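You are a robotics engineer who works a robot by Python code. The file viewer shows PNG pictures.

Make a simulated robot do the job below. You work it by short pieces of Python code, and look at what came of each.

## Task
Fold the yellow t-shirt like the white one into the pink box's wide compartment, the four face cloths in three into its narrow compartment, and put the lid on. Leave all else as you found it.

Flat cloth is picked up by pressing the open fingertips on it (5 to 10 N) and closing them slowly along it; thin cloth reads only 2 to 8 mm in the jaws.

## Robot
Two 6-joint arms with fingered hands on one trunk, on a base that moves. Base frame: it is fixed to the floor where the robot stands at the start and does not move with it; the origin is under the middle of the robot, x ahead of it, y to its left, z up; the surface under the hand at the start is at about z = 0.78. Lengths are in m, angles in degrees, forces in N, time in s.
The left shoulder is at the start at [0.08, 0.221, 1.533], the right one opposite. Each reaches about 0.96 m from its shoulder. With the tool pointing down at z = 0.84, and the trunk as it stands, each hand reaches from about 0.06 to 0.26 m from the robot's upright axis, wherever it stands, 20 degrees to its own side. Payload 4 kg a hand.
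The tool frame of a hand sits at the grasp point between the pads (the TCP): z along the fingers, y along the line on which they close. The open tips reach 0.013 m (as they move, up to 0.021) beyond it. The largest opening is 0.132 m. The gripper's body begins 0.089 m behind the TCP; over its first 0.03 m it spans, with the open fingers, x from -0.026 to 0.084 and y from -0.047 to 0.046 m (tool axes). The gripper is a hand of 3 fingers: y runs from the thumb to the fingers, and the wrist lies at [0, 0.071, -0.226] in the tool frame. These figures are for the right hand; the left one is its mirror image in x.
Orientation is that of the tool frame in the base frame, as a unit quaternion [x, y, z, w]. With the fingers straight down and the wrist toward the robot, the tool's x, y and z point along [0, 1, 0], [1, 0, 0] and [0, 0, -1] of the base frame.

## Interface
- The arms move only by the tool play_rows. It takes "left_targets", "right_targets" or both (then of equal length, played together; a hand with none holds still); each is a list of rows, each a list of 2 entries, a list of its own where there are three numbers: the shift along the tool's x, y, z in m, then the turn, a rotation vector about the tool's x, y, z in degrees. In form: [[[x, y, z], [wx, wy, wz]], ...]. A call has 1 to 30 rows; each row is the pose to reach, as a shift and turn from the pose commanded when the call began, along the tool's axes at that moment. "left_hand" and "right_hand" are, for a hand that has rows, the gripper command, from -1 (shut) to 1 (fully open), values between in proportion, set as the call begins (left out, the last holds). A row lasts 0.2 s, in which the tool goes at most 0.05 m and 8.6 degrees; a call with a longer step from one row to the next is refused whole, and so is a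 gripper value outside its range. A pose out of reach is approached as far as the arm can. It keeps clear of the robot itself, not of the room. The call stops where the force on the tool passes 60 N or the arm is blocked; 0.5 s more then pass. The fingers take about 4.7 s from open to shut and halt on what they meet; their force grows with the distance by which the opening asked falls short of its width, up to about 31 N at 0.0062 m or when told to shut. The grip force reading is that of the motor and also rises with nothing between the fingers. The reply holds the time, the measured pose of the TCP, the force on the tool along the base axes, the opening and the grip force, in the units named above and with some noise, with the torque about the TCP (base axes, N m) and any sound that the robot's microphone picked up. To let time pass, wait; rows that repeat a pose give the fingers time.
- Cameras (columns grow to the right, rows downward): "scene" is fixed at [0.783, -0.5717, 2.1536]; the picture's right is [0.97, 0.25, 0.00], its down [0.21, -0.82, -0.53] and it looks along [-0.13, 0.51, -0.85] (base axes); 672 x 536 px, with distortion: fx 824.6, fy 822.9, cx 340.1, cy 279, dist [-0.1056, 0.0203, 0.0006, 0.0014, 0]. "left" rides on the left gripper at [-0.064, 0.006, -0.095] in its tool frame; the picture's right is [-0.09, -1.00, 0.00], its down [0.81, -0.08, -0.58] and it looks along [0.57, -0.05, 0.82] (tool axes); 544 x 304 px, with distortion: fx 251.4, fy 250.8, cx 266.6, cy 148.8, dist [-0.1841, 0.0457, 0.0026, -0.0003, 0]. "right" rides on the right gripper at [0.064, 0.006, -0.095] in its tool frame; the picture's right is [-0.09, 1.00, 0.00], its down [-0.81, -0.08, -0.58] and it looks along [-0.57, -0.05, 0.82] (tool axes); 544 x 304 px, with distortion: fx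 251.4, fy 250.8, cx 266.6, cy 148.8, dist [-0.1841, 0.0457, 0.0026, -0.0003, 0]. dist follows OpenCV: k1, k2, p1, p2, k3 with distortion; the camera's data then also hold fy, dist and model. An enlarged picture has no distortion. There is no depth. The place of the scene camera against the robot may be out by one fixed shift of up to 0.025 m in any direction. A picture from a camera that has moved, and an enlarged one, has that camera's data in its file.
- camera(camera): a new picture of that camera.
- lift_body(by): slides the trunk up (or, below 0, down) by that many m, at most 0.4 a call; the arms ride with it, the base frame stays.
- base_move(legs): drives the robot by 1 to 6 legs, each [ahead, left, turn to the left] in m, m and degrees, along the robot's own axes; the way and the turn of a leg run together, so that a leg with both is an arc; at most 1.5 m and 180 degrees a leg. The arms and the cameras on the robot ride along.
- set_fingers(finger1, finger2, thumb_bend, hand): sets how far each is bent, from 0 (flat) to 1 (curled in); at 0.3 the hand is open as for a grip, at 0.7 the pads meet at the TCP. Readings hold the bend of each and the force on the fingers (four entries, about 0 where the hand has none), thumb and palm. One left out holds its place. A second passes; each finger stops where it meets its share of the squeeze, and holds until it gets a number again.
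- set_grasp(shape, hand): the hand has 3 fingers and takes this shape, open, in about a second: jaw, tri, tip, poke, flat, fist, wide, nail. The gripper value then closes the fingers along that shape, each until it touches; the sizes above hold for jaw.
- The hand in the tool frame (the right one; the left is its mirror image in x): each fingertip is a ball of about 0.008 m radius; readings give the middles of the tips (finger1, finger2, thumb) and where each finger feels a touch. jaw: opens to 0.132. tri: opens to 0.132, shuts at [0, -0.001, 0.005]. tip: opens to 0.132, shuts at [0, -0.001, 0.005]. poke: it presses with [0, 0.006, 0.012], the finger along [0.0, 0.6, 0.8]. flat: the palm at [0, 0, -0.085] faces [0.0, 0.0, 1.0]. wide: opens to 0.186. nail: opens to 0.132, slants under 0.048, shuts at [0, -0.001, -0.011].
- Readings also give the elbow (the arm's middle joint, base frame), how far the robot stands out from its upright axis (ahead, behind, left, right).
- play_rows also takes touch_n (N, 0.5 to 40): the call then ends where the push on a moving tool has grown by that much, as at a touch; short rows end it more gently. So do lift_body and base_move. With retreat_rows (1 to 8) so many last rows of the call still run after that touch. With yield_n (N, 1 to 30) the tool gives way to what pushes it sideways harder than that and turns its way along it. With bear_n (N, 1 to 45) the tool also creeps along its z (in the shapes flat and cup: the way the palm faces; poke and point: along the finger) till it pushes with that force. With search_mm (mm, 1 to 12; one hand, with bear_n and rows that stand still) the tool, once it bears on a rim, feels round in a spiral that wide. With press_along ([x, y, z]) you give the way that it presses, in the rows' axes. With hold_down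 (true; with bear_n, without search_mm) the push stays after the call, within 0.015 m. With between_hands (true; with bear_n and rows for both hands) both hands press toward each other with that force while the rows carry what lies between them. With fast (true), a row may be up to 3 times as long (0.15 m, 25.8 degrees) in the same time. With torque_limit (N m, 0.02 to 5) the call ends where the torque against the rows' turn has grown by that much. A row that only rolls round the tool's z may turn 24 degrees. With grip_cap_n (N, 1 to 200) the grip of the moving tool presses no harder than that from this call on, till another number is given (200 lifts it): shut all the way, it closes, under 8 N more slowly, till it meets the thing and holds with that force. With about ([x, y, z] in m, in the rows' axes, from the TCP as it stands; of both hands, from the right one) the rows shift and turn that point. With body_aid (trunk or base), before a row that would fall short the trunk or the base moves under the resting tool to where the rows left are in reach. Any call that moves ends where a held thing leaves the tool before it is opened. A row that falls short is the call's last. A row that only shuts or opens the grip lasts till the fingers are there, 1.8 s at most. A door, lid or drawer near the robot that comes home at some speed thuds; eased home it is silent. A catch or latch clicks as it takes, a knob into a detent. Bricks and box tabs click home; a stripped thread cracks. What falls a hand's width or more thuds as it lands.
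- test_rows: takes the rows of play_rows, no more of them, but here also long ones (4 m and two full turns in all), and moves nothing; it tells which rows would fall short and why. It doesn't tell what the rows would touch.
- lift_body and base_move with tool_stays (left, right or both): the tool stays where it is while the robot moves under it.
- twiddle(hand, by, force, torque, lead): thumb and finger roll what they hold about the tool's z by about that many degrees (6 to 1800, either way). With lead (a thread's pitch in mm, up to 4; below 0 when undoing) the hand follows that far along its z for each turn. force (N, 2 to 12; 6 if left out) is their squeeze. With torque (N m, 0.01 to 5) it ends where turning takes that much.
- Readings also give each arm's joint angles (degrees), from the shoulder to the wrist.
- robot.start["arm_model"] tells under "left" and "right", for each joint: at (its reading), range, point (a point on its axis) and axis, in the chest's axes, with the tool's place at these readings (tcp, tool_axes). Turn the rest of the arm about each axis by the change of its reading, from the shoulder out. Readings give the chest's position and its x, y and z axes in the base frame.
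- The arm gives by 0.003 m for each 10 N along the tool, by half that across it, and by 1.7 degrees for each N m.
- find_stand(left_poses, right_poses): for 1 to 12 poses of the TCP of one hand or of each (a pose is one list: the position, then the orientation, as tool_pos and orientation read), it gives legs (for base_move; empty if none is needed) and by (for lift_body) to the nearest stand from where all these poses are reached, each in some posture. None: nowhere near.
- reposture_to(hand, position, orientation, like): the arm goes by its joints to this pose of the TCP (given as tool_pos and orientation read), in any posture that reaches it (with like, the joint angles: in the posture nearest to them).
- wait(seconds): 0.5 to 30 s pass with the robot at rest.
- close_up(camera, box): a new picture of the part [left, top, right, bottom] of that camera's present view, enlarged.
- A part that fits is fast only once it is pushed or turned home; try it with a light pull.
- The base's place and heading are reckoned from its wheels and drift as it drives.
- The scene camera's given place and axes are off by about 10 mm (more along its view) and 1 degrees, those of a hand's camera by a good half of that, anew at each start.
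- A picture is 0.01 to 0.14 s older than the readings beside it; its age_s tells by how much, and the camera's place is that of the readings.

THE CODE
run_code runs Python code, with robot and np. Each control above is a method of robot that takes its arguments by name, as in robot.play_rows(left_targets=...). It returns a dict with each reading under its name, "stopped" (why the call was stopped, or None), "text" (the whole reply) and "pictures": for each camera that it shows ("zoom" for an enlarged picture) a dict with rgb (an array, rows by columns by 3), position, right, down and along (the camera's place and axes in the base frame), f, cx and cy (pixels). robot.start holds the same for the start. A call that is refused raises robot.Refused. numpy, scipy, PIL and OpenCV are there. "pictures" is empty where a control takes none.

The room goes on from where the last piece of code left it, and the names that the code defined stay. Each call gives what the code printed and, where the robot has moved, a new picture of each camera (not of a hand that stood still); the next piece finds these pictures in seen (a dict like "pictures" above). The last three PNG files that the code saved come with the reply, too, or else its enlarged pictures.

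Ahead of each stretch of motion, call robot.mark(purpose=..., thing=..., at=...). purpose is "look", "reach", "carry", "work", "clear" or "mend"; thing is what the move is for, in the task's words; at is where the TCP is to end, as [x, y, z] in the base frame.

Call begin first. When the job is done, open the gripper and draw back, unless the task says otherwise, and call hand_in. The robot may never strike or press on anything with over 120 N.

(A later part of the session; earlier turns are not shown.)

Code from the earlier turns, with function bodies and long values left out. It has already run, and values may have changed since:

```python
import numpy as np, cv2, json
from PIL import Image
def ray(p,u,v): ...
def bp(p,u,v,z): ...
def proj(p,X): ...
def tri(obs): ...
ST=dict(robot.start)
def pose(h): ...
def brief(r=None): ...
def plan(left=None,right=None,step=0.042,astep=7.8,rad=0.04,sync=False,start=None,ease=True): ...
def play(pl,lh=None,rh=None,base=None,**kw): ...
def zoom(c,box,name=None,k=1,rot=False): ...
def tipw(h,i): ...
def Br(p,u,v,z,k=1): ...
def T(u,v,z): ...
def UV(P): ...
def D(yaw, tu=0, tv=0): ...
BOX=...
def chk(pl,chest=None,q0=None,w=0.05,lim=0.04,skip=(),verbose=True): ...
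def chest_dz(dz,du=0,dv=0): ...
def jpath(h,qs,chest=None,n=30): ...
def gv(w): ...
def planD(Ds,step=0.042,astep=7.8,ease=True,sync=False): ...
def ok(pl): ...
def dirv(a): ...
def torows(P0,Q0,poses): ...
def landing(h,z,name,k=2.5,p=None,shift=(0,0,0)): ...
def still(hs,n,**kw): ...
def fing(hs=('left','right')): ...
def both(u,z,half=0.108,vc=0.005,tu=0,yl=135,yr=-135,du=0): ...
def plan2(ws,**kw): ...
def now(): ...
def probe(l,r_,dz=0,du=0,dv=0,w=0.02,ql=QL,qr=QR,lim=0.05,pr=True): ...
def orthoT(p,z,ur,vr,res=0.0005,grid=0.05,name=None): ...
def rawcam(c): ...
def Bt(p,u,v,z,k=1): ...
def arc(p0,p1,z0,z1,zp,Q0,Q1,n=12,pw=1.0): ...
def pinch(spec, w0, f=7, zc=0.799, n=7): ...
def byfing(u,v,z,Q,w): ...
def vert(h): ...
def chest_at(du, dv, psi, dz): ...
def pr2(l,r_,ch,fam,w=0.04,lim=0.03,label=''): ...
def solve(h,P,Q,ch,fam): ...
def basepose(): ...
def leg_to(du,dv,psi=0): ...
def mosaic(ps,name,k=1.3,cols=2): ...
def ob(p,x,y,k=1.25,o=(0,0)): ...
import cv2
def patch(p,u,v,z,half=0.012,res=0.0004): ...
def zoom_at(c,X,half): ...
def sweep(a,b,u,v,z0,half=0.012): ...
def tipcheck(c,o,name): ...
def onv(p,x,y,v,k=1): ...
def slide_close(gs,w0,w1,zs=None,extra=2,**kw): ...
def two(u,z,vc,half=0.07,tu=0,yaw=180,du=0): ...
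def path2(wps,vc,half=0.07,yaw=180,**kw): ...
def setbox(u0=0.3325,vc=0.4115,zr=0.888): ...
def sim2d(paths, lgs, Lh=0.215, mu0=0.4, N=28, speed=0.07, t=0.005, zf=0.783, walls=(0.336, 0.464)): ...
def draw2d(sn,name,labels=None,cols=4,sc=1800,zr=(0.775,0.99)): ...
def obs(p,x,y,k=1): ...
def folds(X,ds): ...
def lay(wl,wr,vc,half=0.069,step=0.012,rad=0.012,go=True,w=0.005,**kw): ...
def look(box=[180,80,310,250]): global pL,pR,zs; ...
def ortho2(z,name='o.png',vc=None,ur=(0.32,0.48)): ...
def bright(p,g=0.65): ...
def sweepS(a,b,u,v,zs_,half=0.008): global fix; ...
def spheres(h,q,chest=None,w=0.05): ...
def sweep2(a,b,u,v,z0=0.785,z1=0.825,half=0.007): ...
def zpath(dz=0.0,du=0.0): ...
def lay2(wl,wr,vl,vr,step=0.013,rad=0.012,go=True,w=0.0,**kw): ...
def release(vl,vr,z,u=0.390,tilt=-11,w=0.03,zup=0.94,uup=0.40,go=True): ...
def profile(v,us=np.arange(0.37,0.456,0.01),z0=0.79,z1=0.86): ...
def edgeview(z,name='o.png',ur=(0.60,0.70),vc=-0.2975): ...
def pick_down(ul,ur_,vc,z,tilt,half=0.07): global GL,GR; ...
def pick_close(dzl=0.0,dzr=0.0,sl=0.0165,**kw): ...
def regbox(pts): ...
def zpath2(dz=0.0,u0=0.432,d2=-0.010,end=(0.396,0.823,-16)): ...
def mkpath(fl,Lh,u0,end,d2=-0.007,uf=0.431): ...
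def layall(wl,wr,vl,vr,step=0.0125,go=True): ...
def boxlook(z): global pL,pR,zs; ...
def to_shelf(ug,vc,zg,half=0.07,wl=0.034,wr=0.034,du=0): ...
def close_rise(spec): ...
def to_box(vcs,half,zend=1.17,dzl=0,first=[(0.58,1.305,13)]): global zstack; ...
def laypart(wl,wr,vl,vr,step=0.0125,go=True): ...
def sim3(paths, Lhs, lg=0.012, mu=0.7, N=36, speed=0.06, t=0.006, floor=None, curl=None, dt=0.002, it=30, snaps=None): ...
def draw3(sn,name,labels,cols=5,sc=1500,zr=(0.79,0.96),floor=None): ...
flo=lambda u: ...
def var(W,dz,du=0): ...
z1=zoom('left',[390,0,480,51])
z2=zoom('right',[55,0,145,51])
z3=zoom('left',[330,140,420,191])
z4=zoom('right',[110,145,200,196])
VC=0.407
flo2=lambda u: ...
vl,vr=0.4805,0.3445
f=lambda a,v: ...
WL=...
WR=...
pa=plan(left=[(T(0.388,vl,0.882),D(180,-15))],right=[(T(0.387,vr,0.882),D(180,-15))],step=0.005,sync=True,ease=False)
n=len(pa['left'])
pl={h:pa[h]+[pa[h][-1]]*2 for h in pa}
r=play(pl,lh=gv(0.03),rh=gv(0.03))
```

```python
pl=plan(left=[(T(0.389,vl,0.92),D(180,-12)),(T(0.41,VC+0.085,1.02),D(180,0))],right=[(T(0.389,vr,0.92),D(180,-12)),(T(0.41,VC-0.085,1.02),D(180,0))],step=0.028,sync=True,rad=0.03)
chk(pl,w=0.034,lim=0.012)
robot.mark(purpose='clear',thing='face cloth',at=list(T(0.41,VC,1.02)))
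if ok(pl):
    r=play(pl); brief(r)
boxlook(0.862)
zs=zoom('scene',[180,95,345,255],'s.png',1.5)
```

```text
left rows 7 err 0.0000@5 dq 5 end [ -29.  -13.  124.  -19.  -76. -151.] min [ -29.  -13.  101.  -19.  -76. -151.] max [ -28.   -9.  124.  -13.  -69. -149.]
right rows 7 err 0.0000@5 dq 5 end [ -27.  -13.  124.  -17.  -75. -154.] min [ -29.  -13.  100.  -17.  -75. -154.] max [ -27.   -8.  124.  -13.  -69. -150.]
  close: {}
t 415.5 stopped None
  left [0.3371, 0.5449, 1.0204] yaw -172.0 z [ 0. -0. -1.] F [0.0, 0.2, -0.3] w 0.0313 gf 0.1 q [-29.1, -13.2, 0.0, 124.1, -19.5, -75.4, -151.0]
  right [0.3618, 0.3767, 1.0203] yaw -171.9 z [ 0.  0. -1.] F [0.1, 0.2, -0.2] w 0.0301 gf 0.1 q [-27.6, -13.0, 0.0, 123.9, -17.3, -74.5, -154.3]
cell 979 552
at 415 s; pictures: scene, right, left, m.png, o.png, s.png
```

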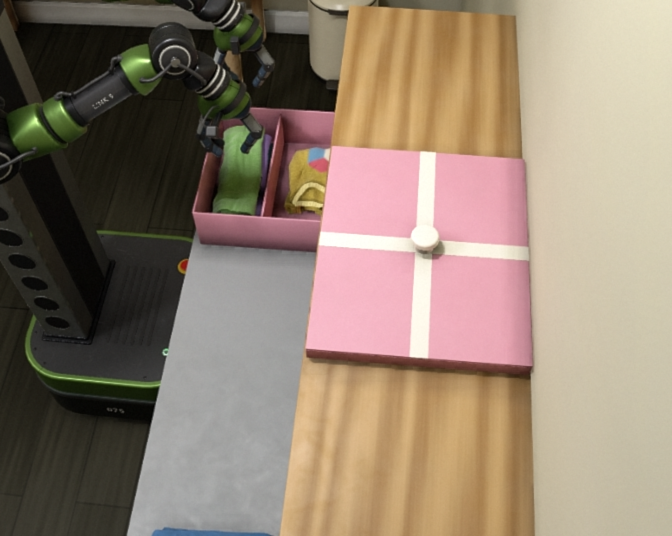

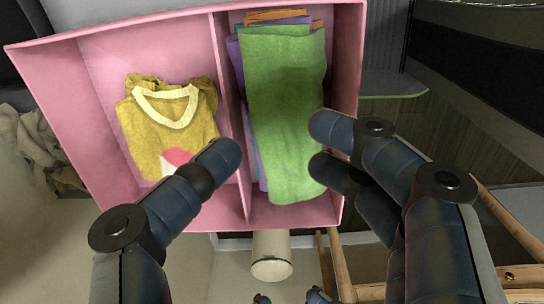

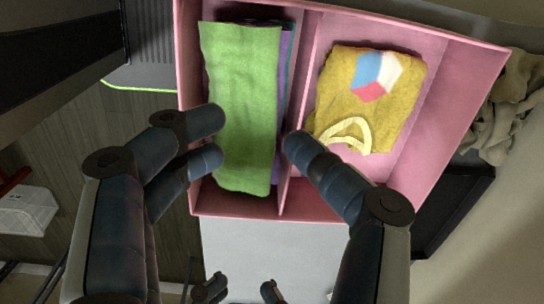

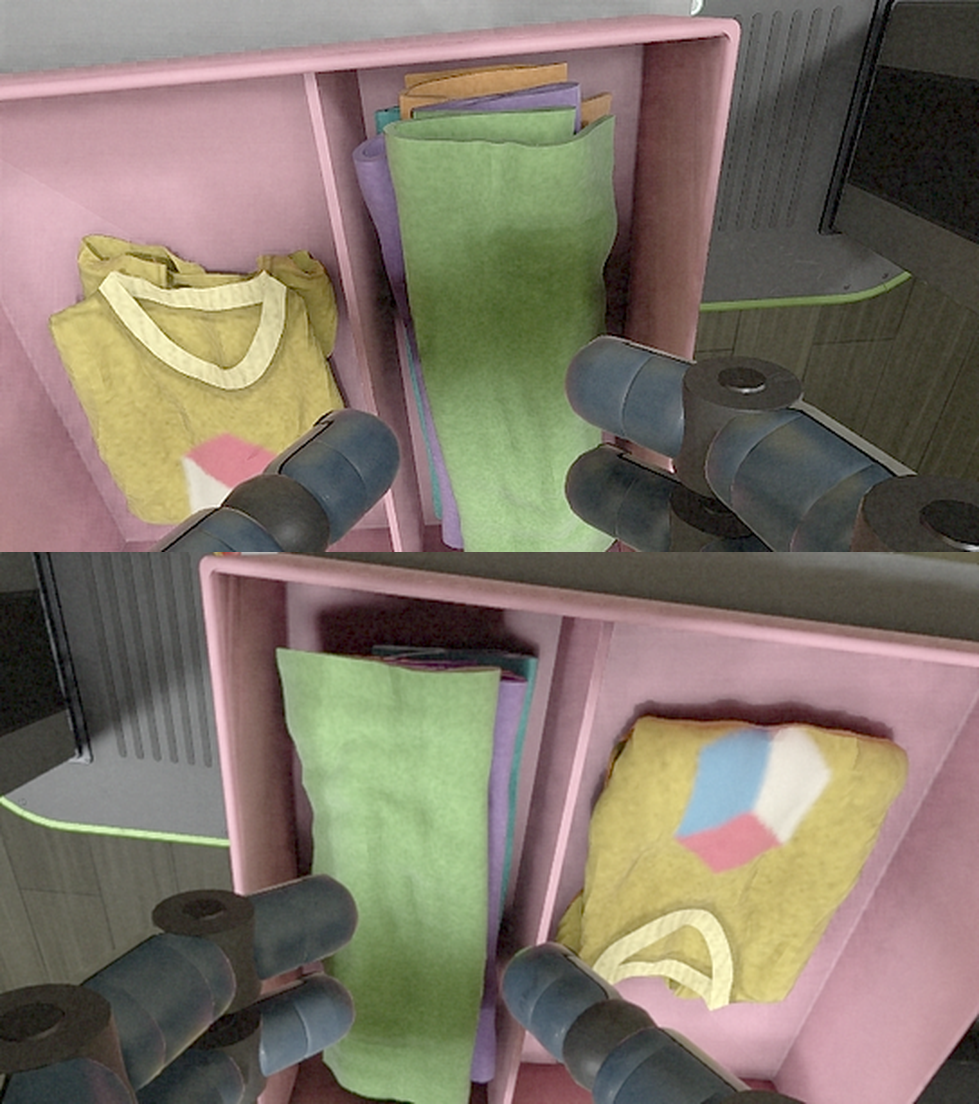

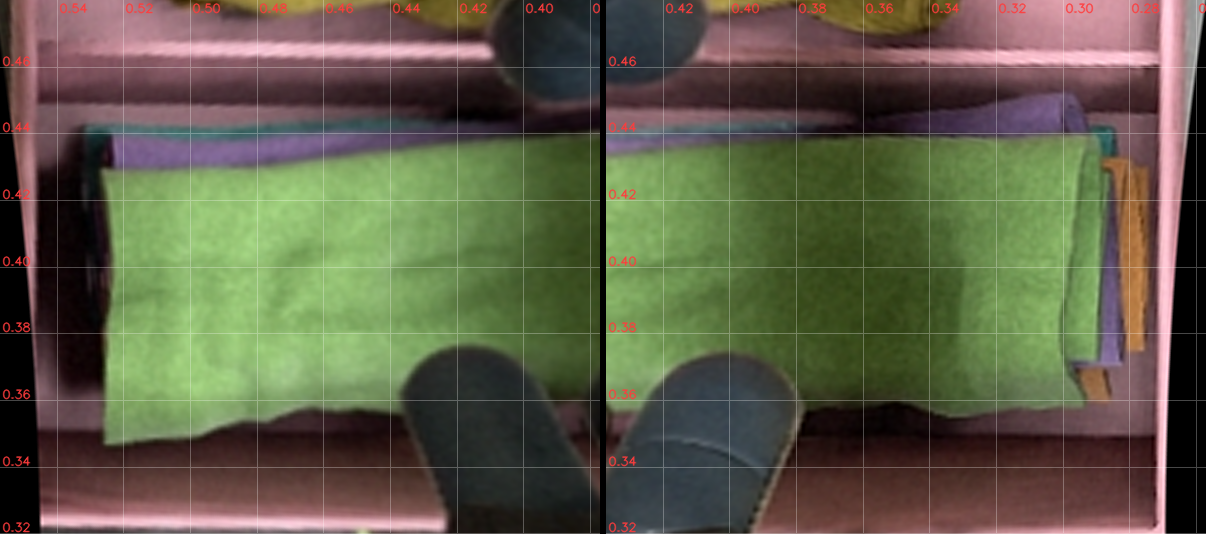

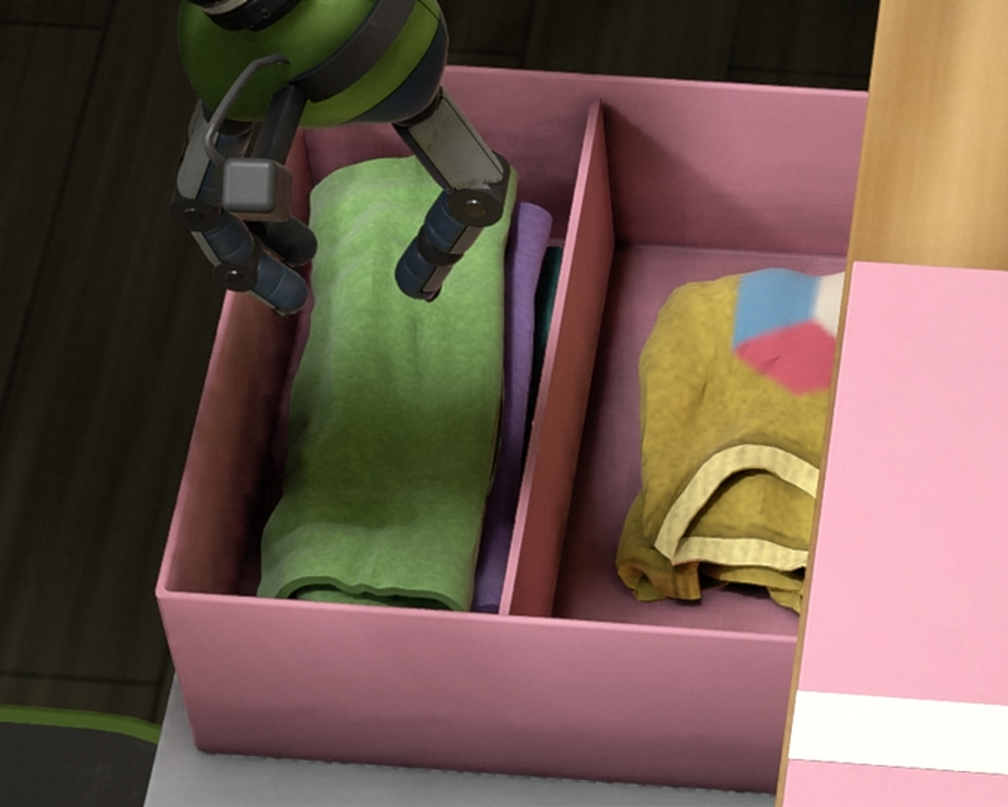

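```python
Z=[zoom('left',[130,0,220,51]),zoom('left',[454,20,544,71]),zoom('left',[150,185,240,236]),zoom('right',[320,0,410,51]),zoom('right',[0,20,90,71]),zoom('right',[300,200,390,251])]
mosaic([bright(x,0.8) for x in Z],'m.png',1.2,2)
```

```text
cell 652 368
at 415 s; pictures: m.png
```

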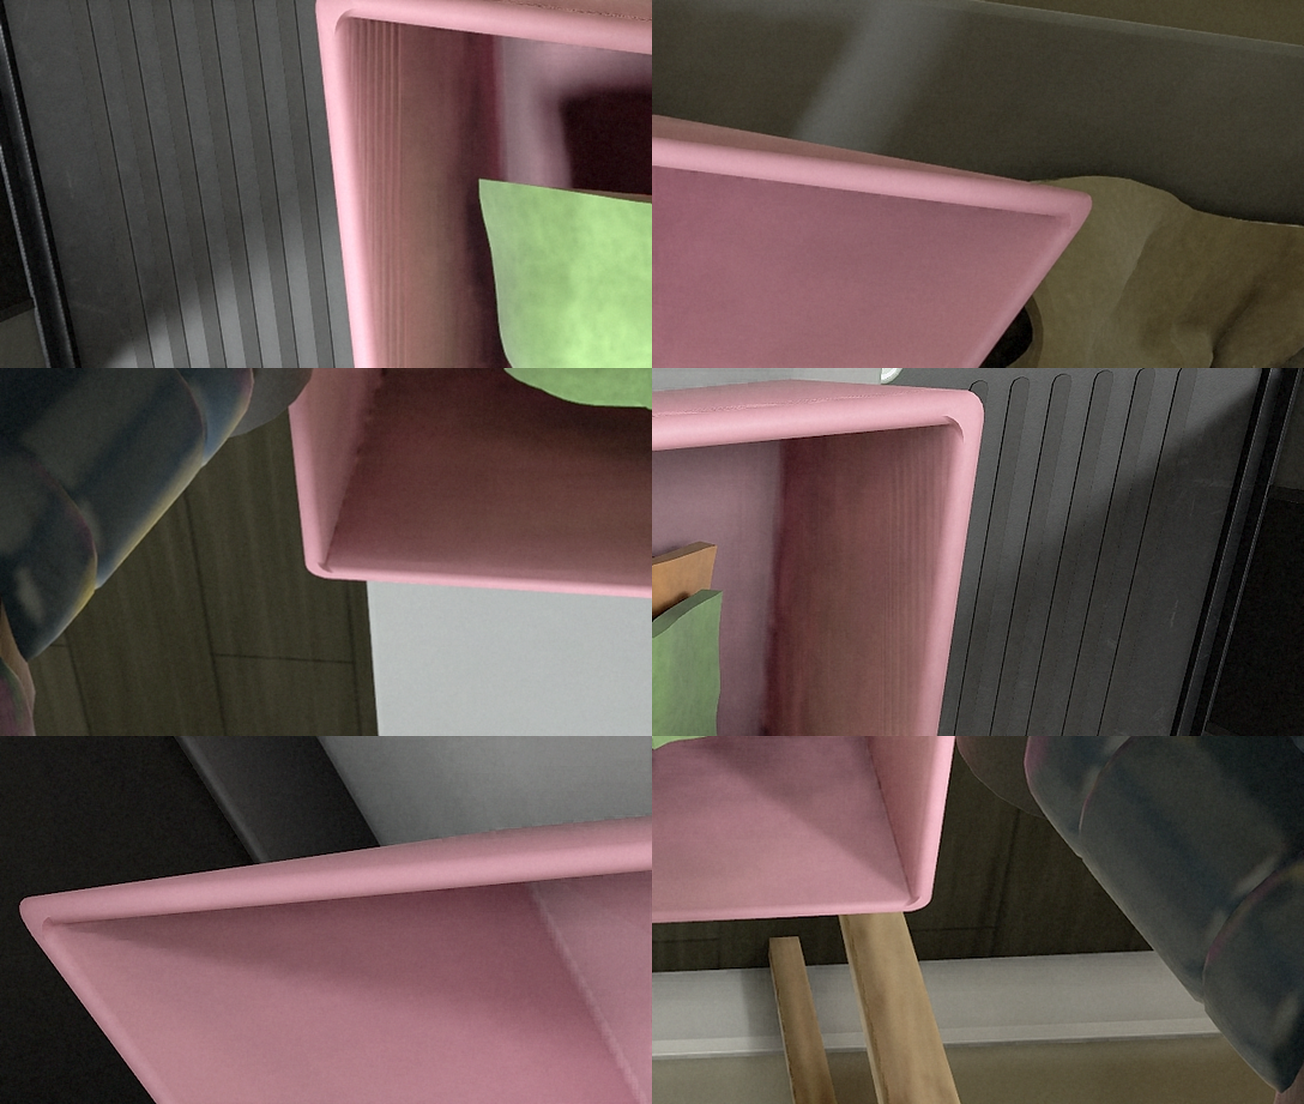

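```python
from scipy.optimize import least_squares
OB=[(Z[0],327,5,(-1,1)),(Z[1],425,207,(1,1)),(Z[2],316,201,(-1,-1)),(Z[3],319,38,(-1,-1)),(Z[4],35,176,(1,-1)),(Z[5],269,167,(-1,1)),
    (z1,281,138,(1,1)),(z2,301,98,(1,-1)),(z3,287,193,(1,-1)),(z4,337,175,(1,1))]
def corner(x,s):
    c_,s_=np.cos(np.radians(x[2])),np.sin(np.radians(x[2])); a_,b_=s[0]*x[3]/2,s[1]*x[4]/2
    return T(x[0]+c_*a_-s_*b_,x[1]+s_*a_+c_*b_,x[5])
def res(x,O=OB):
    out=[]
    for p_,px,py,s in O:
        q_,a_,b_=ob(p_,px,py,1.2); dd=ray(q_,a_,b_); w_=corner(x,s)-q_['position']; out+=list(w_-dd*(w_@dd))
    return np.array(out)
x0=[0.502,0.407,0,0.342,0.282,0.886]
s=least_squares(res,x0); print(s.x.round(4),np.abs(res(s.x)).max().round(4)); BX=s.x
for nm,O in(('left',[o for o in OB if o[0]['cam']=='left']),('right',[o for o in OB if o[0]['cam']=='right'])):
    s_=least_squares(lambda x:res(np.r_[x[:3],BX[3:5],x[3]],O),[0.502,0.407,0,0.886]); print(nm,s_.x.round(4),np.abs(s_.fun).max().round(4))
zl=[zoom('scene',[300,125,380,189]),zoom('scene',[480,130,560,194]),zoom('scene',[280,320,360,384]),zoom('scene',[480,330,560,394]),zoom('scene',[395,212,459,263])]
mosaic(zl,'m.png',0.8,3)
```

```text
[ 0.501   0.4081 -0.413   0.3402  0.2809  0.8887] 0.0014
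left [ 0.5018  0.4077 -0.4912  0.8885] 0.0011
right [ 0.5004  0.4084 -0.3486  0.8886] 0.0012
cell 537 430
at 415 s; pictures: m.png
```

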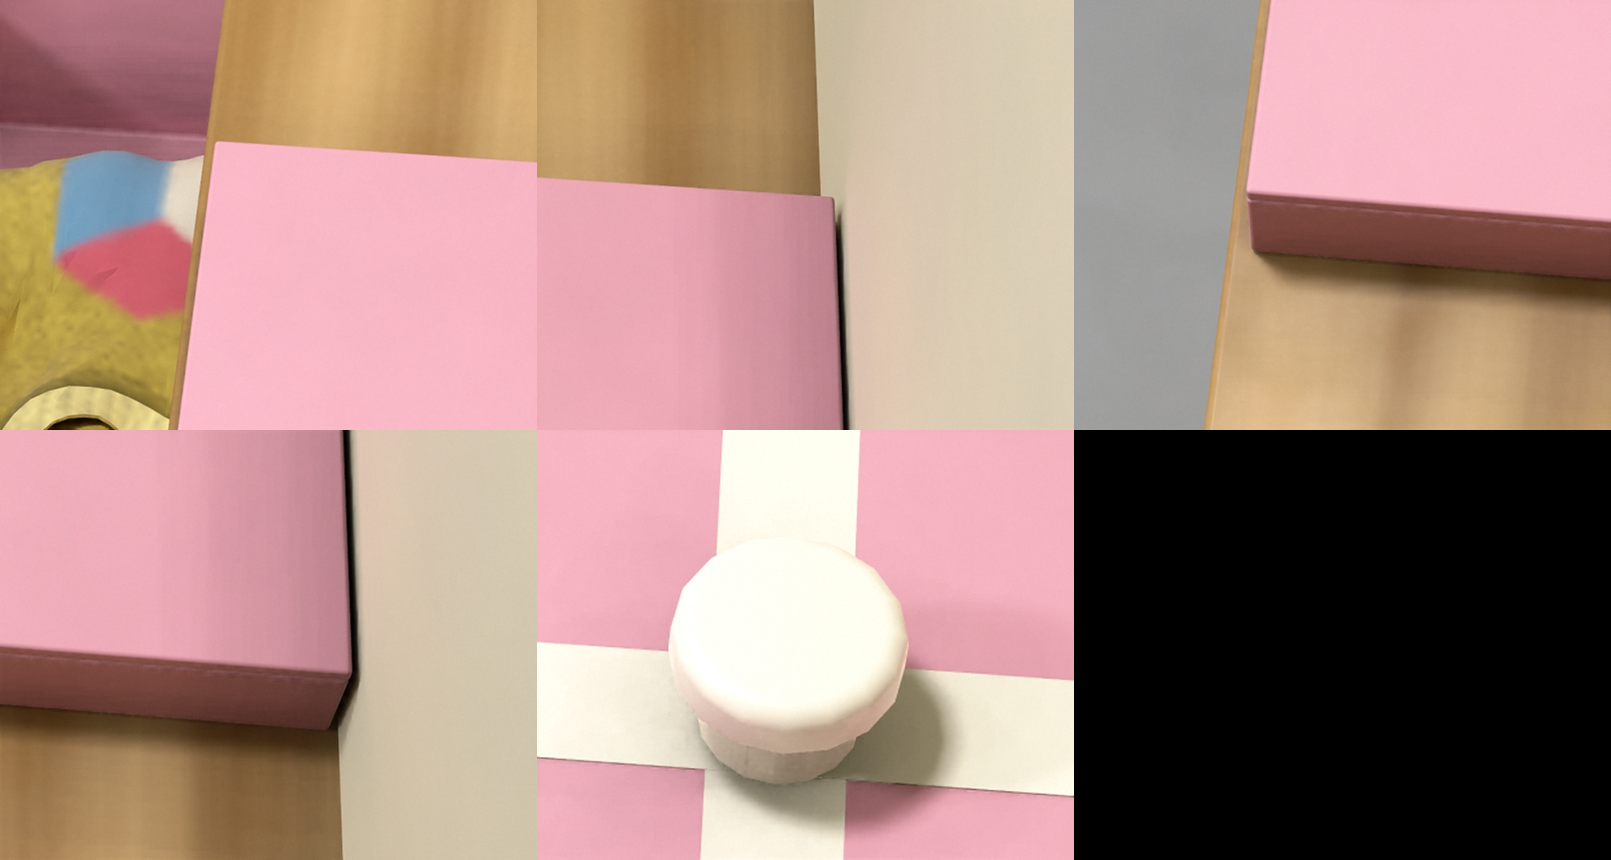

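```python
def sp(p_,x,y,z,k=0.8):
    q_=obs(p_,x,y,k); return UV(bp(q_[0],q_[1],q_[2],z))
bNR=sp(zl[2],1253-1074,251,1.153); bFR=sp(zl[3],330,729-430,1.153); print('bottom',bNR.round(4),bFR.round(4))
for z in(1.173,1.177,1.18,1.183):
    C=np.array([sp(zl[0],215,141,z),sp(zl[1],297,198,z),sp(zl[2],173,194,z),sp(zl[3],352,244,z)])
    print(z,C[:,:2].round(4).tolist(),'centre',C.mean(0).round(4),'size',np.linalg.norm(C[1]-C[0]).round(4),np.linalg.norm(C[3]-C[2]).round(4),np.linalg.norm(C[0]-C[2]).round(4),np.linalg.norm(C[1]-C[3]).round(4),'yaw',np.degrees(np.arctan2(*(C[1]-C[0]+C[3]-C[2])[[1,0]])).round(2),np.degrees(-np.arctan2(*(C[0]-C[2]+C[1]-C[3])[[0,1]])).round(2))
zt=1.179; kb=sp(zl[4],242,285,zt); print('neck',kb.round(4),np.linalg.norm(sp(zl[4],162,285,zt)-sp(zl[4],322,290,zt)).round(4))
for z in (1.2,1.205,1.21,1.215): print(z,sp(zl[4],251,200,z).round(4),np.linalg.norm(sp(zl[4],132,205,z)-sp(zl[4],371,212,z)).round(4))
print({k:ST[k] for k in ST if 'stands' in k or 'axis' in k or 'out' in k})
print({k:(np.round(v[0],3).tolist(),np.round(v[1],3).tolist()) for k,v in BOX.items()})
```

```text
bottom [ 0.6147 -0.1618  1.153 ] [ 0.9197 -0.1617  1.153 ]
1.173 [[0.6136, 0.2064], [0.9193, 0.2056], [0.614, -0.1591], [0.9205, -0.1589]] centre [0.7669 0.0235 1.173 ] size 0.3057 0.3065 0.3655 0.3645 yaw -0.06 0.13
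1.177 [[0.614, 0.2029], [0.9185, 0.2021], [0.6144, -0.1611], [0.9197, -0.161]] centre [0.7667 0.0207 1.177 ] size 0.3045 0.3053 0.364 0.3631 yaw -0.06 0.13
1.18 [[0.6143, 0.2003], [0.9179, 0.1995], [0.6147, -0.1627], [0.9191, -0.1625]] centre [0.7665 0.0187 1.18  ] size 0.3035 0.3043 0.3629 0.362 yaw -0.06 0.13
1.183 [[0.6146, 0.1977], [0.9173, 0.1968], [0.6151, -0.1642], [0.9185, -0.164]] centre [0.7664 0.0166 1.183 ] size 0.3026 0.3034 0.3618 0.3609 yaw -0.06 0.13
neck [0.7668 0.0209 1.179 ] 0.0278
1.2 [0.7666 0.0242 1.2   ] 0.0409
1.205 [0.7663 0.0206 1.205 ] 0.0407
1.21 [0.7661 0.017  1.21  ] 0.0405
1.215 [0.7658 0.0134 1.215 ] 0.0403
{'stands out': [0.47, 0.29, 0.32, 0.32], 'right hand out of reach, approached as far as the arm can': 'row 11 (row 11: joint 5 at its end (1 is at the shoulder); short by 0.022 m and 2.0 degrees)', "left joints allow a turn about the tool's z of": [10.0, -60.0], "right joints allow a turn about the tool's z of": [70.0, -10.0]}
{'shelf': ([0.612, -0.445, 1.128], [0.92, 0.59, 1.15]), 'lid': ([0.617, -0.15, 1.15], [0.92, 0.216, 1.172]), 'stack': ([0.625, -0.42, 1.15], [0.91, -0.165, 1.172]), 'table': ([0.315, -0.51, 0.74], [0.92, 0.6, 0.772]), 'wall': ([0.92, -2.0, 0.0], [1.2, 2.0, 2.5]), 'bR': ([0.328, 0.264, 0.78], [0.674, 0.268, 0.888]), 'bL': ([0.328, 0.546, 0.78], [0.674, 0.55, 0.888]), 'bN': ([0.328, 0.264, 0.78], [0.332, 0.55, 0.888]), 'bF': ([0.67, 0.264, 0.78], [0.674, 0.55, 0.888]), 'bD': ([0.46, 0.264, 0.78], [0.464, 0.55, 0.883]), 'tray': ([0.714, 0.028, 0.78], [0.88, 0.3, 0.82]), 'blue': ([0.36, -0.5, 0.78], [0.61, -0.29, 0.83]), 'white': ([0.69, -0.26, 0.78], [0.88, -0.095, 0.8])}
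at 415 s; pictures: none, as the robot has not moved
```

```python
BOX.pop('stack',None); BOX['shelf']=([0.607,-0.455,1.126],[0.92,0.585,1.154]); BOX['lid']=([0.614,-0.162,1.153],[0.919,0.203,1.179])
KN=np.array([0.7667,0.0205]); ZG=1.1975
def lidpts(P,Q,G):
    # G: grasp pose (P,Q) at which the lid lay on the shelf
    e=np.linspace(-1,1,15); E=np.r_[np.c_[e,np.ones(15)],np.c_[e,-np.ones(15)],np.c_[np.ones(15),e],np.c_[-np.ones(15),e]]*[0.1525,0.182]+KN
    X=np.array([T(a_,b_,z_) for a_,b_ in E for z_ in(1.153,1.178)]); L=(X-G[0])@G[1]
    return np.array([UV(x) for x in L@Q.T+P])
def lidchk(rows,G,ql,skip=('lid',)):
    S=spheres('left',ql,None,0.1); C=np.array([UV(s[0]) for s in S]); Rr=np.array([s[1] for s in S]); out=[]
    for i,(P,Q) in enumerate(rows):
        X=lidpts(P,Q,G); d={n:np.linalg.norm(np.maximum(np.maximum(np.array(lo)-X,X-np.array(hi)),0),axis=1).min() for n,(lo,hi) in BOX.items() if n not in skip}
        d['larm']=(np.linalg.norm(X[:,None]-C[None],axis=2)-Rr).min(); k=min(d,key=d.get)
        out.append('%d:%s %.3f(umin %.2f)'%(i,k,d[k],X[:,0].min()))
    print(' '.join(out))
for yp in (75,90,105,120):
    G=(T(*KN,ZG),D(yp)); q,e=solve('right',*G,None,'in'); q2,e2=solve('right',T(0.501,0.408,0.912),D(yp+90),None,'in'); q3,e3=solve('right',T(0.385,0.37,1.19),D(yp+90),None,'in')
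    print(yp,round(e,4),q.round(0),round(e2,4),q2.round(0),round(e3,4),q3.round(0))
for P_,y_ in((T(0.27,0.69,1.0),215),(T(0.30,0.70,1.0),210),(T(0.33,0.71,1.02),205)):
    q,e=solve('left',P_,D(y_),None,'in'); print('left',round(e,4),q.round(0))
```

```text
75 0.0 [  8.  72.   0.  20. -40. -95. -86.] 0.0 [ -35.    6.    0.   86.  -32.  -66. -125.] 0.0 [ -41.    5.    0.  138.  -35. -113. -148.]
90 0.0 [   8.   62.    0.   39.  -40.  -93. -104.] 0.0 [ -33.    4.    0.   88.  -23.  -59. -142.] 0.0 [ -38.    3.    0.  141.  -24. -109. -158.]
105 0.0 [   8.   57.    0.   49.  -36.  -88. -119.] 0.0 [ -30.    3.    0.   89.  -11.  -54. -162.] 0.0 [ -35.    2.    0.  142.  -12. -105. -169.]
120 0.0 [   9.   54.    0.   56.  -30.  -83. -133.] 0.0343 [ -32.    2.    0.   89.   -7.  -52. -172.] 0.0389 [ -36.    1.    0.  143.   -5. -103. -172.]
left 0.0 [   7.  -42.    0.  138.  -21.  -61. -147.]
left 0.0 [  12.  -36.    0.  135.  -14.  -61. -159.]
left 0.0 [  15.  -31.    0.  136.   -8.  -66. -169.]
at 415 s; pictures: none, as the robot has not moved
```

```python
YP=95
Rs=[(T(0.44,0.27,1.14),D(165)),(T(0.53,0.19,1.265),D(138)),(T(0.69,0.07,1.275),D(108)),(T(*KN,1.245),D(YP))]
Ls=[(T(0.36,0.57,1.03),D(197)),(T(0.28,0.69,1.02),D(215))]
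pl=plan(left=Ls,right=Rs,step=0.042,rad=0.08)
chk(pl,w=0.07,lim=0.04); print(ok(pl))
```

```text
left rows 16 err 0.0000@10 dq 4 end [   7.  -40.  140.  -20.  -66. -148.] min [ -28.  -40.  125.  -25.  -78. -150.] max [   7.  -14.  140.  -20.  -66. -141.]
right rows 16 err 0.0000@3 dq 13 end [   8.   63.   46.  -39.  -96. -112.] min [ -26.  -12.   46.  -39. -115. -157.] max [   8.   63.  134.  -17.  -78. -112.]
  close: {}
True
at 415 s; pictures: scene
```

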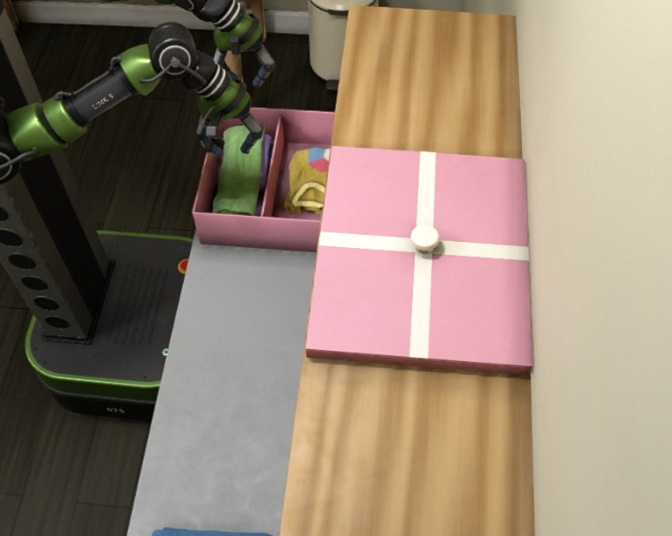

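```python
pL=rawcam('left'); pR=rawcam('right')
for v_ in (0.50,0.46,0.41,0.36,0.32): profile(v_,np.arange(0.375,0.435,0.015),0.84,0.90)
Rs=[(T(0.44,0.27,1.14),D(165,4)),(T(0.53,0.19,1.265),D(138,8)),(T(0.69,0.07,1.275),D(108,4)),(T(*KN,1.245),D(YP))]
pl=plan(left=Ls,right=Rs,step=0.042,rad=0.08)
chk(pl,w=0.07,lim=0.04)
```

```text
v 0.5 0.375:0.8665(0.6) 0.390:0.8560(0.6) 0.405:0.8545(0.7) 0.420:0.8650(0.7)
v 0.46 0.375:0.8400(0.8) 0.390:0.8640(0.8) 0.405:0.8630(0.9) 0.420:0.8620(0.8)
v 0.41 0.375:0.8475(0.9) 0.390:0.8475(0.7) 0.405:0.8555(0.9) 0.420:0.8650(0.7)
v 0.36 0.375:0.8665(0.5) 0.390:0.8580(0.8) 0.405:0.8555(0.8) 0.420:0.8525(0.6)
v 0.32 0.375:0.8980(0.8) 0.390:0.8955(0.9) 0.405:0.8930(0.8) 0.420:0.8620(0.7)
left rows 16 err 0.0000@10 dq 4 end [   7.  -40.  140.  -20.  -66. -148.] min [ -28.  -40.  125.  -25.  -78. -150.] max [   7.  -14.  140.  -20.  -66. -141.]
right rows 16 err 0.0000@0 dq 14 end [   8.   63.   46.  -39.  -96. -112.] min [ -26.  -12.   46.  -39. -110. -155.] max [   8.   63.  136.  -18.  -77. -112.]
  close: {}
at 415 s; pictures: 848_zoom.png, 849_zoom.png, 850_zoom.png
```

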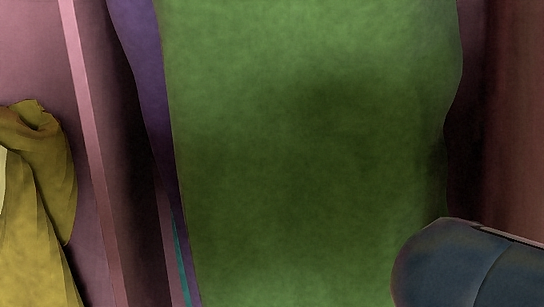

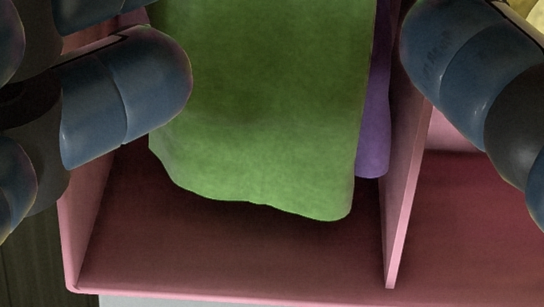

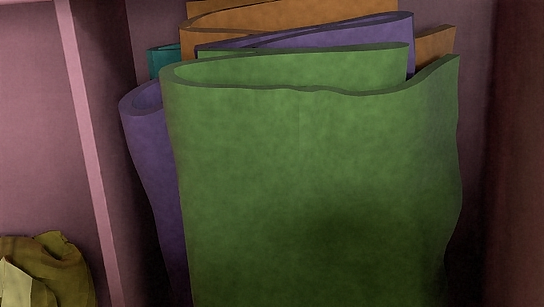

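```python
X=T(0.41,0.32,0.855); a_=zoom_at(pL,X,75); b_=zoom_at(pR,X,75)
for nm,l_,r_ in(('far corner',(345,219),(168,82)),('kink',(262,203),(318,91)),('near',(180,186),(385,93))):
    X,e=tri([ob(a_,*l_,1),ob(b_,*r_,1)]); print(nm,UV(X).round(4),np.round(e,4))
mosaic([a_,b_],'m.png',1,2)
```

```text
far corner [0.4382 0.2932 0.864 ] [0.0012 0.0012]
kink [0.4003 0.299  0.8638] [0.0041 0.0041]
near [0.3738 0.3019 0.8594] [0.0035 0.0035]
cell 544 307
at 415 s; pictures: m.png
```

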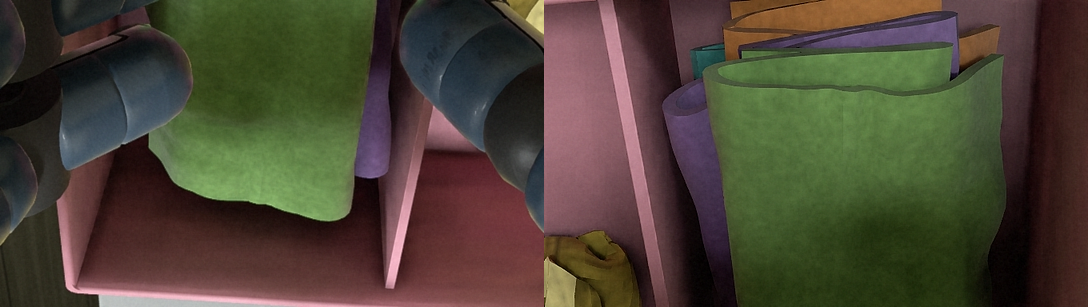

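```python
robot.mark(purpose='reach',thing='lid',at=list(T(*KN,ZG)))
if ok(pl):
    r=play(pl,lh=gv(0.09),rh=gv(0.068)); brief(r)
pR=rawcam('right'); k1=zoom('right',[190,60,350,150],'k.png',2)
```

```text
t 419.9 stopped None
  left [0.182, 0.7212, 1.0195] yaw -137.2 z [-0.   -0.01 -1.  ] F [-0.2, -0.1, 0.0] w 0.0899 gf 0.1 q [7.3, -40.1, 0.0, 140.3, -19.5, -65.4, -148.8]
  right [0.7566, 0.1288, 1.2456] yaw 103.1 z [-0. -0. -1.] F [0.7, -0.6, -0.3] w 0.0673 gf 0.1 q [7.4, 61.9, 0.0, 48.1, -39.3, -97.0, -113.2]
at 420 s; pictures: scene, right, left, k.png
```

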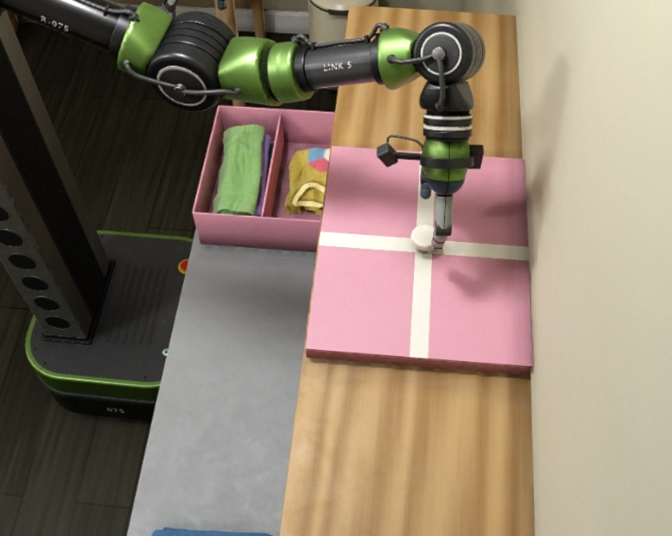

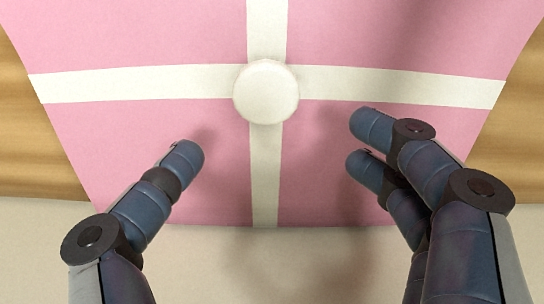

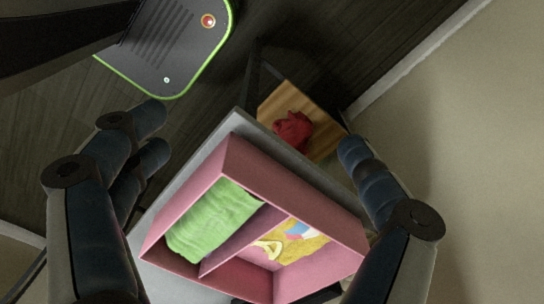

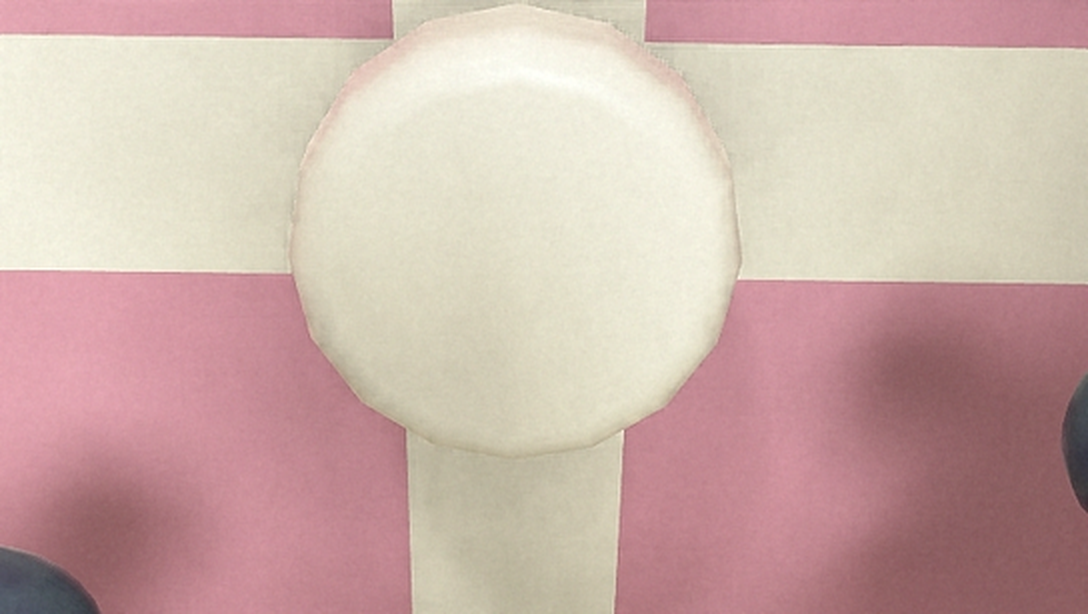

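```python
K=[zoom('right',[0,60,90,111]),zoom('right',[454,70,544,121]),zoom('right',[220,200,310,251]),zoom('right',[220,0,310,51])]
mosaic(K,'m.png',1.2,2)
```

```text
cell 652 368
at 420 s; pictures: m.png
```

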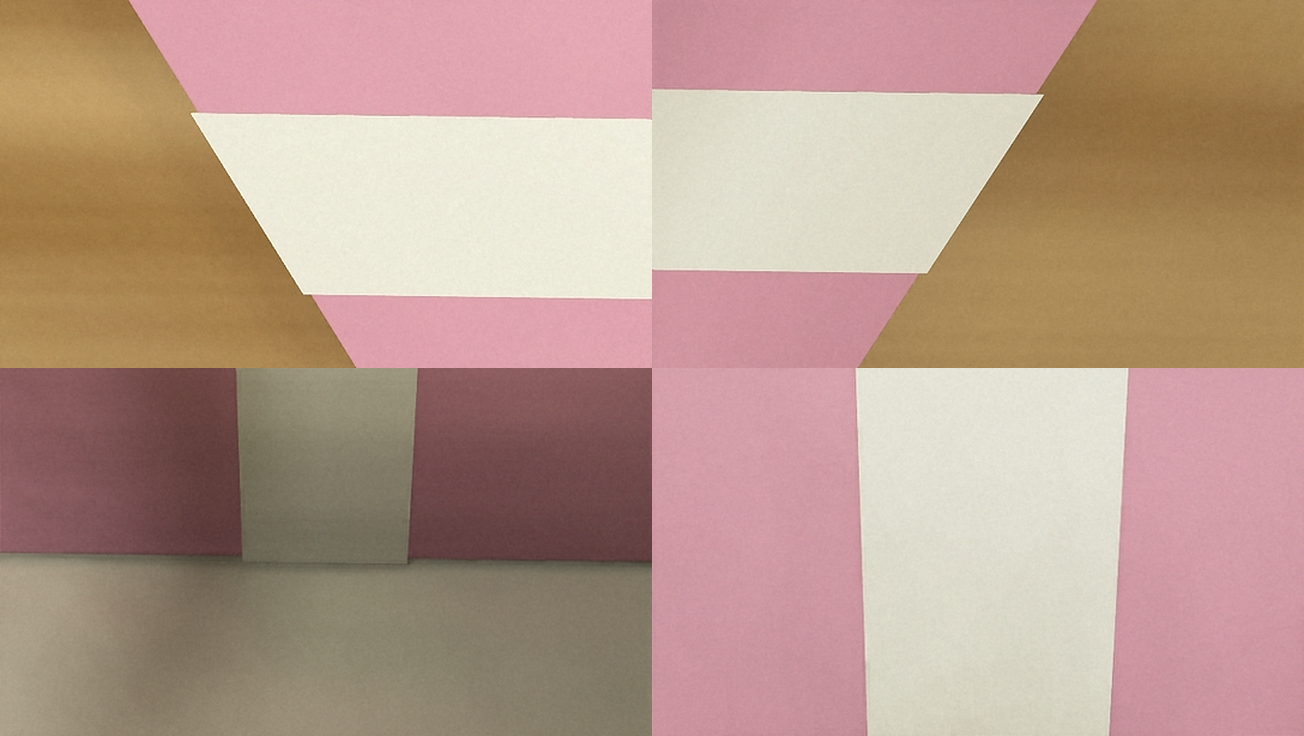

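```python
for z in (1.177,1.179,1.181):
    A1,A2=Bt(K[0],191,113,z,1.2),Bt(K[0],304,294,z,1.2); B1,B2=Bt(K[1],392,95,z,1.2),Bt(K[1],275,273,z,1.2)
    F1,F2=Bt(K[2],243,193,z,1.2),Bt(K[2],407,196,z,1.2); N1,N2=Bt(K[3],204,2,z,1.2),Bt(K[3],476,2,z,1.2)
    A=(A1+A2)/2;Bq=(B1+B2)/2;F=(F1+F2)/2;N_=(N1+N2)/2;M=(A+Bq)/2
    print(z,'len',np.linalg.norm(A-Bq).round(4),'mid',M.round(4),'half',np.linalg.norm(F-M).round(4),'far',F.round(4),'near',N_.round(4),'yaw',np.degrees(-np.arctan2((Bq-A)[0],(Bq-A)[1])).round(2),np.degrees(np.arctan2((F-N_)[1],(F-N_)[0])).round(2),'w',np.linalg.norm(A1-A2).round(4))
for z in(1.2,1.203,1.206): print(z,Bt(k1,515,235,z,2).round(4),Bt(k1,515,457,z,2).round(4),np.linalg.norm(Bt(k1,290,255,z,2)-Bt(k1,742,262,z,2)).round(4))
X,e=tri([ob(k1,517,262,2),obs(zl[4],251,200,0.8)]); print('knob top',UV(X).round(4),np.round(e,4))
print(UV(pose('right')[0]).round(4)); fing()
```

```text
1.177 len 0.3582 mid [0.7558 0.0177 1.177 ] half 0.1505 far [0.9063 0.0167 1.177 ] near [0.7051 0.0183 1.177 ] yaw -0.43 -0.46 w 0.0239
1.179 len 0.3536 mid [0.7551 0.0177 1.179 ] half 0.1486 far [0.9037 0.0167 1.179 ] near [0.705  0.0183 1.179 ] yaw -0.43 -0.46 w 0.0236
1.181 len 0.3491 mid [0.7544 0.0177 1.181 ] half 0.1467 far [0.9011 0.0168 1.181 ] near [0.705  0.0183 1.181 ] yaw -0.43 -0.46 w 0.0233
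1.2 [0.754  0.0179 1.2   ] [0.7763 0.0179 1.2   ] 0.0399
1.203 [0.7528 0.018  1.203 ] [0.7746 0.018  1.203 ] 0.039
1.206 [0.7516 0.018  1.206 ] [0.7729 0.018  1.206 ] 0.0381
knob top [0.7619 0.0204 1.2   ] [0.0055 0.0055]
[0.7672 0.0222 1.2456]
   left tips [[-0.0117, 0.0514, 0.0045], [0.0116, 0.0534, 0.0053], [-0.0002, -0.0538, 0.0041]] ff [0.0, 0.0, 0.0, 0.1, 0.1, 0.1]
   right tips [[0.012, 0.0413, 0.0051], [-0.0127, 0.0423, 0.0055], [-0.0009, -0.0433, 0.0043]] ff [0.0, 0.0, 0.0, 0.0, 0.1, 0.0]
at 420 s; pictures: none, as the robot has not moved
```

```python
zz=zoom('scene',[385,165,485,265]); q_=obs(zz,0,0)[0]
im=zz['rgb'].copy()
for i in range(3):
    px=proj(q_,np.array([tipw('right',i)]))[0]; cv2.circle(im,(int(px[0]),int(px[1])),4,(255,0,0),1); cv2.circle(im,(int(px[0]),int(px[1])),int(0.008*q_['f']/np.linalg.norm(tipw('right',i)-q_['position'])),(255,255,0),1); print(px.round(1),UV(tipw('right',i)).round(4))
Image.fromarray(im).resize((im.shape[1]*3//2,im.shape[0]*3//2),Image.LANCZOS).save('z.png')
```

```text
[241.4 172.3] [0.7515 0.0623 1.2404]
[333.9 170.3] [0.776  0.0655 1.2399]
[307.4 432. ] [ 0.7719 -0.0208  1.2414]
at 420 s; pictures: z.png
```

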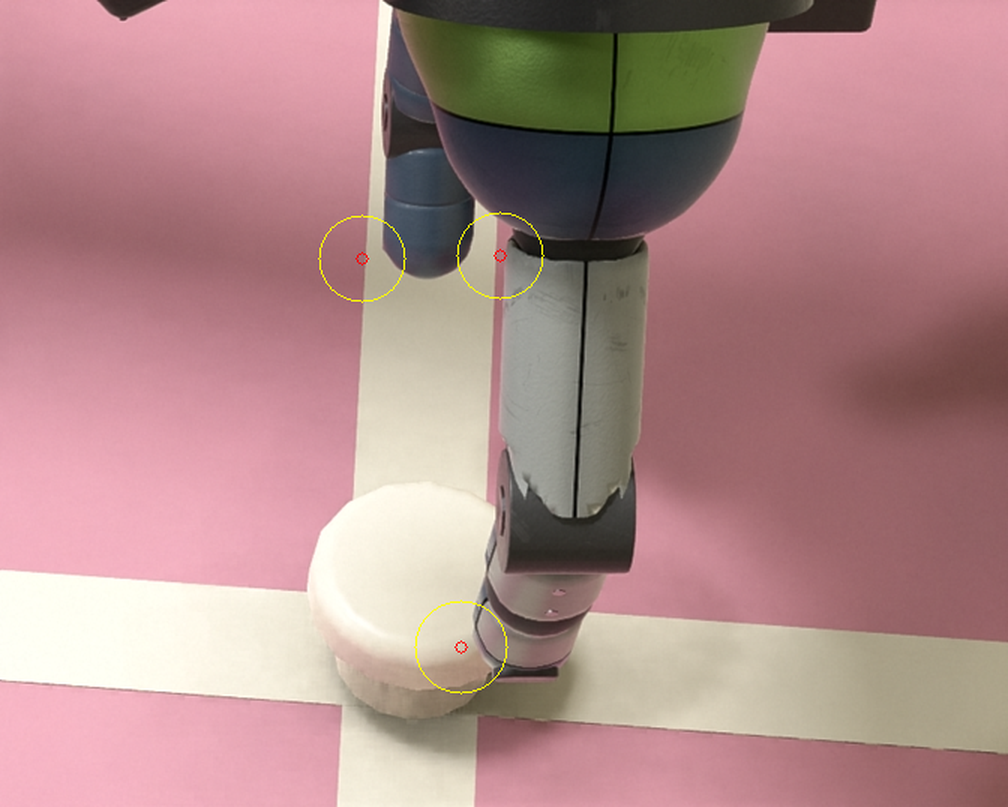

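```python
KN=np.array([0.7563,0.0177]); ZG=1.1965
BOX['shelf']=([0.600,-0.455,1.126],[0.909,0.585,1.153]); BOX['wall']=([0.9105,-2,0],[1.2,2,2.5]); BOX['lid']=([0.604,-0.163,1.153],[0.909,0.199,1.177])
robot.mark(purpose='reach',thing='lid',at=list(T(*KN,ZG)))
pl=plan(right=[(T(*KN,1.22),D(YP)),(T(*KN,ZG),D(YP))],step=0.014,rad=0.015)
chk(pl,w=0.06,lim=0.02)
if ok(pl):
    r=play(pl,rh=gv(0.056)); brief(r)
print(UV(pose('right')[0]).round(4))
k1=zoom('right',[170,80,380,200],'k.png',2); zz=zoom('scene',[385,185,465,265],'z.png',1.2)
```

```text
right rows 5 err 0.0000@1 dq 2 end [   8.   57.   49.  -39.  -94. -111.] min [   8.   57.   48.  -39.  -96. -113.] max [   8.   62.   50.  -39.  -94. -111.]
  close: {'r:lid': (0.006, 'tip', 4)}
t 421.4 stopped None
  left [0.182, 0.7212, 1.0195] yaw -137.2 z [-0.   -0.01 -1.  ] F [-0.2, 0.1, 0.2] w 0.0899 gf 0.1 q [7.3, -40.0, 0.0, 140.3, -19.5, -65.4, -148.8]
  right [0.7468, 0.1235, 1.1956] yaw 103.1 z [ 0. -0. -1.] F [0.9, 0.6, 0.3] w 0.0561 gf 0.1 q [7.9, 56.6, 0.0, 50.4, -38.8, -94.1, -111.4]
[0.7567 0.0184 1.1956]
at 421 s; pictures: scene, right, k.png, z.png
```

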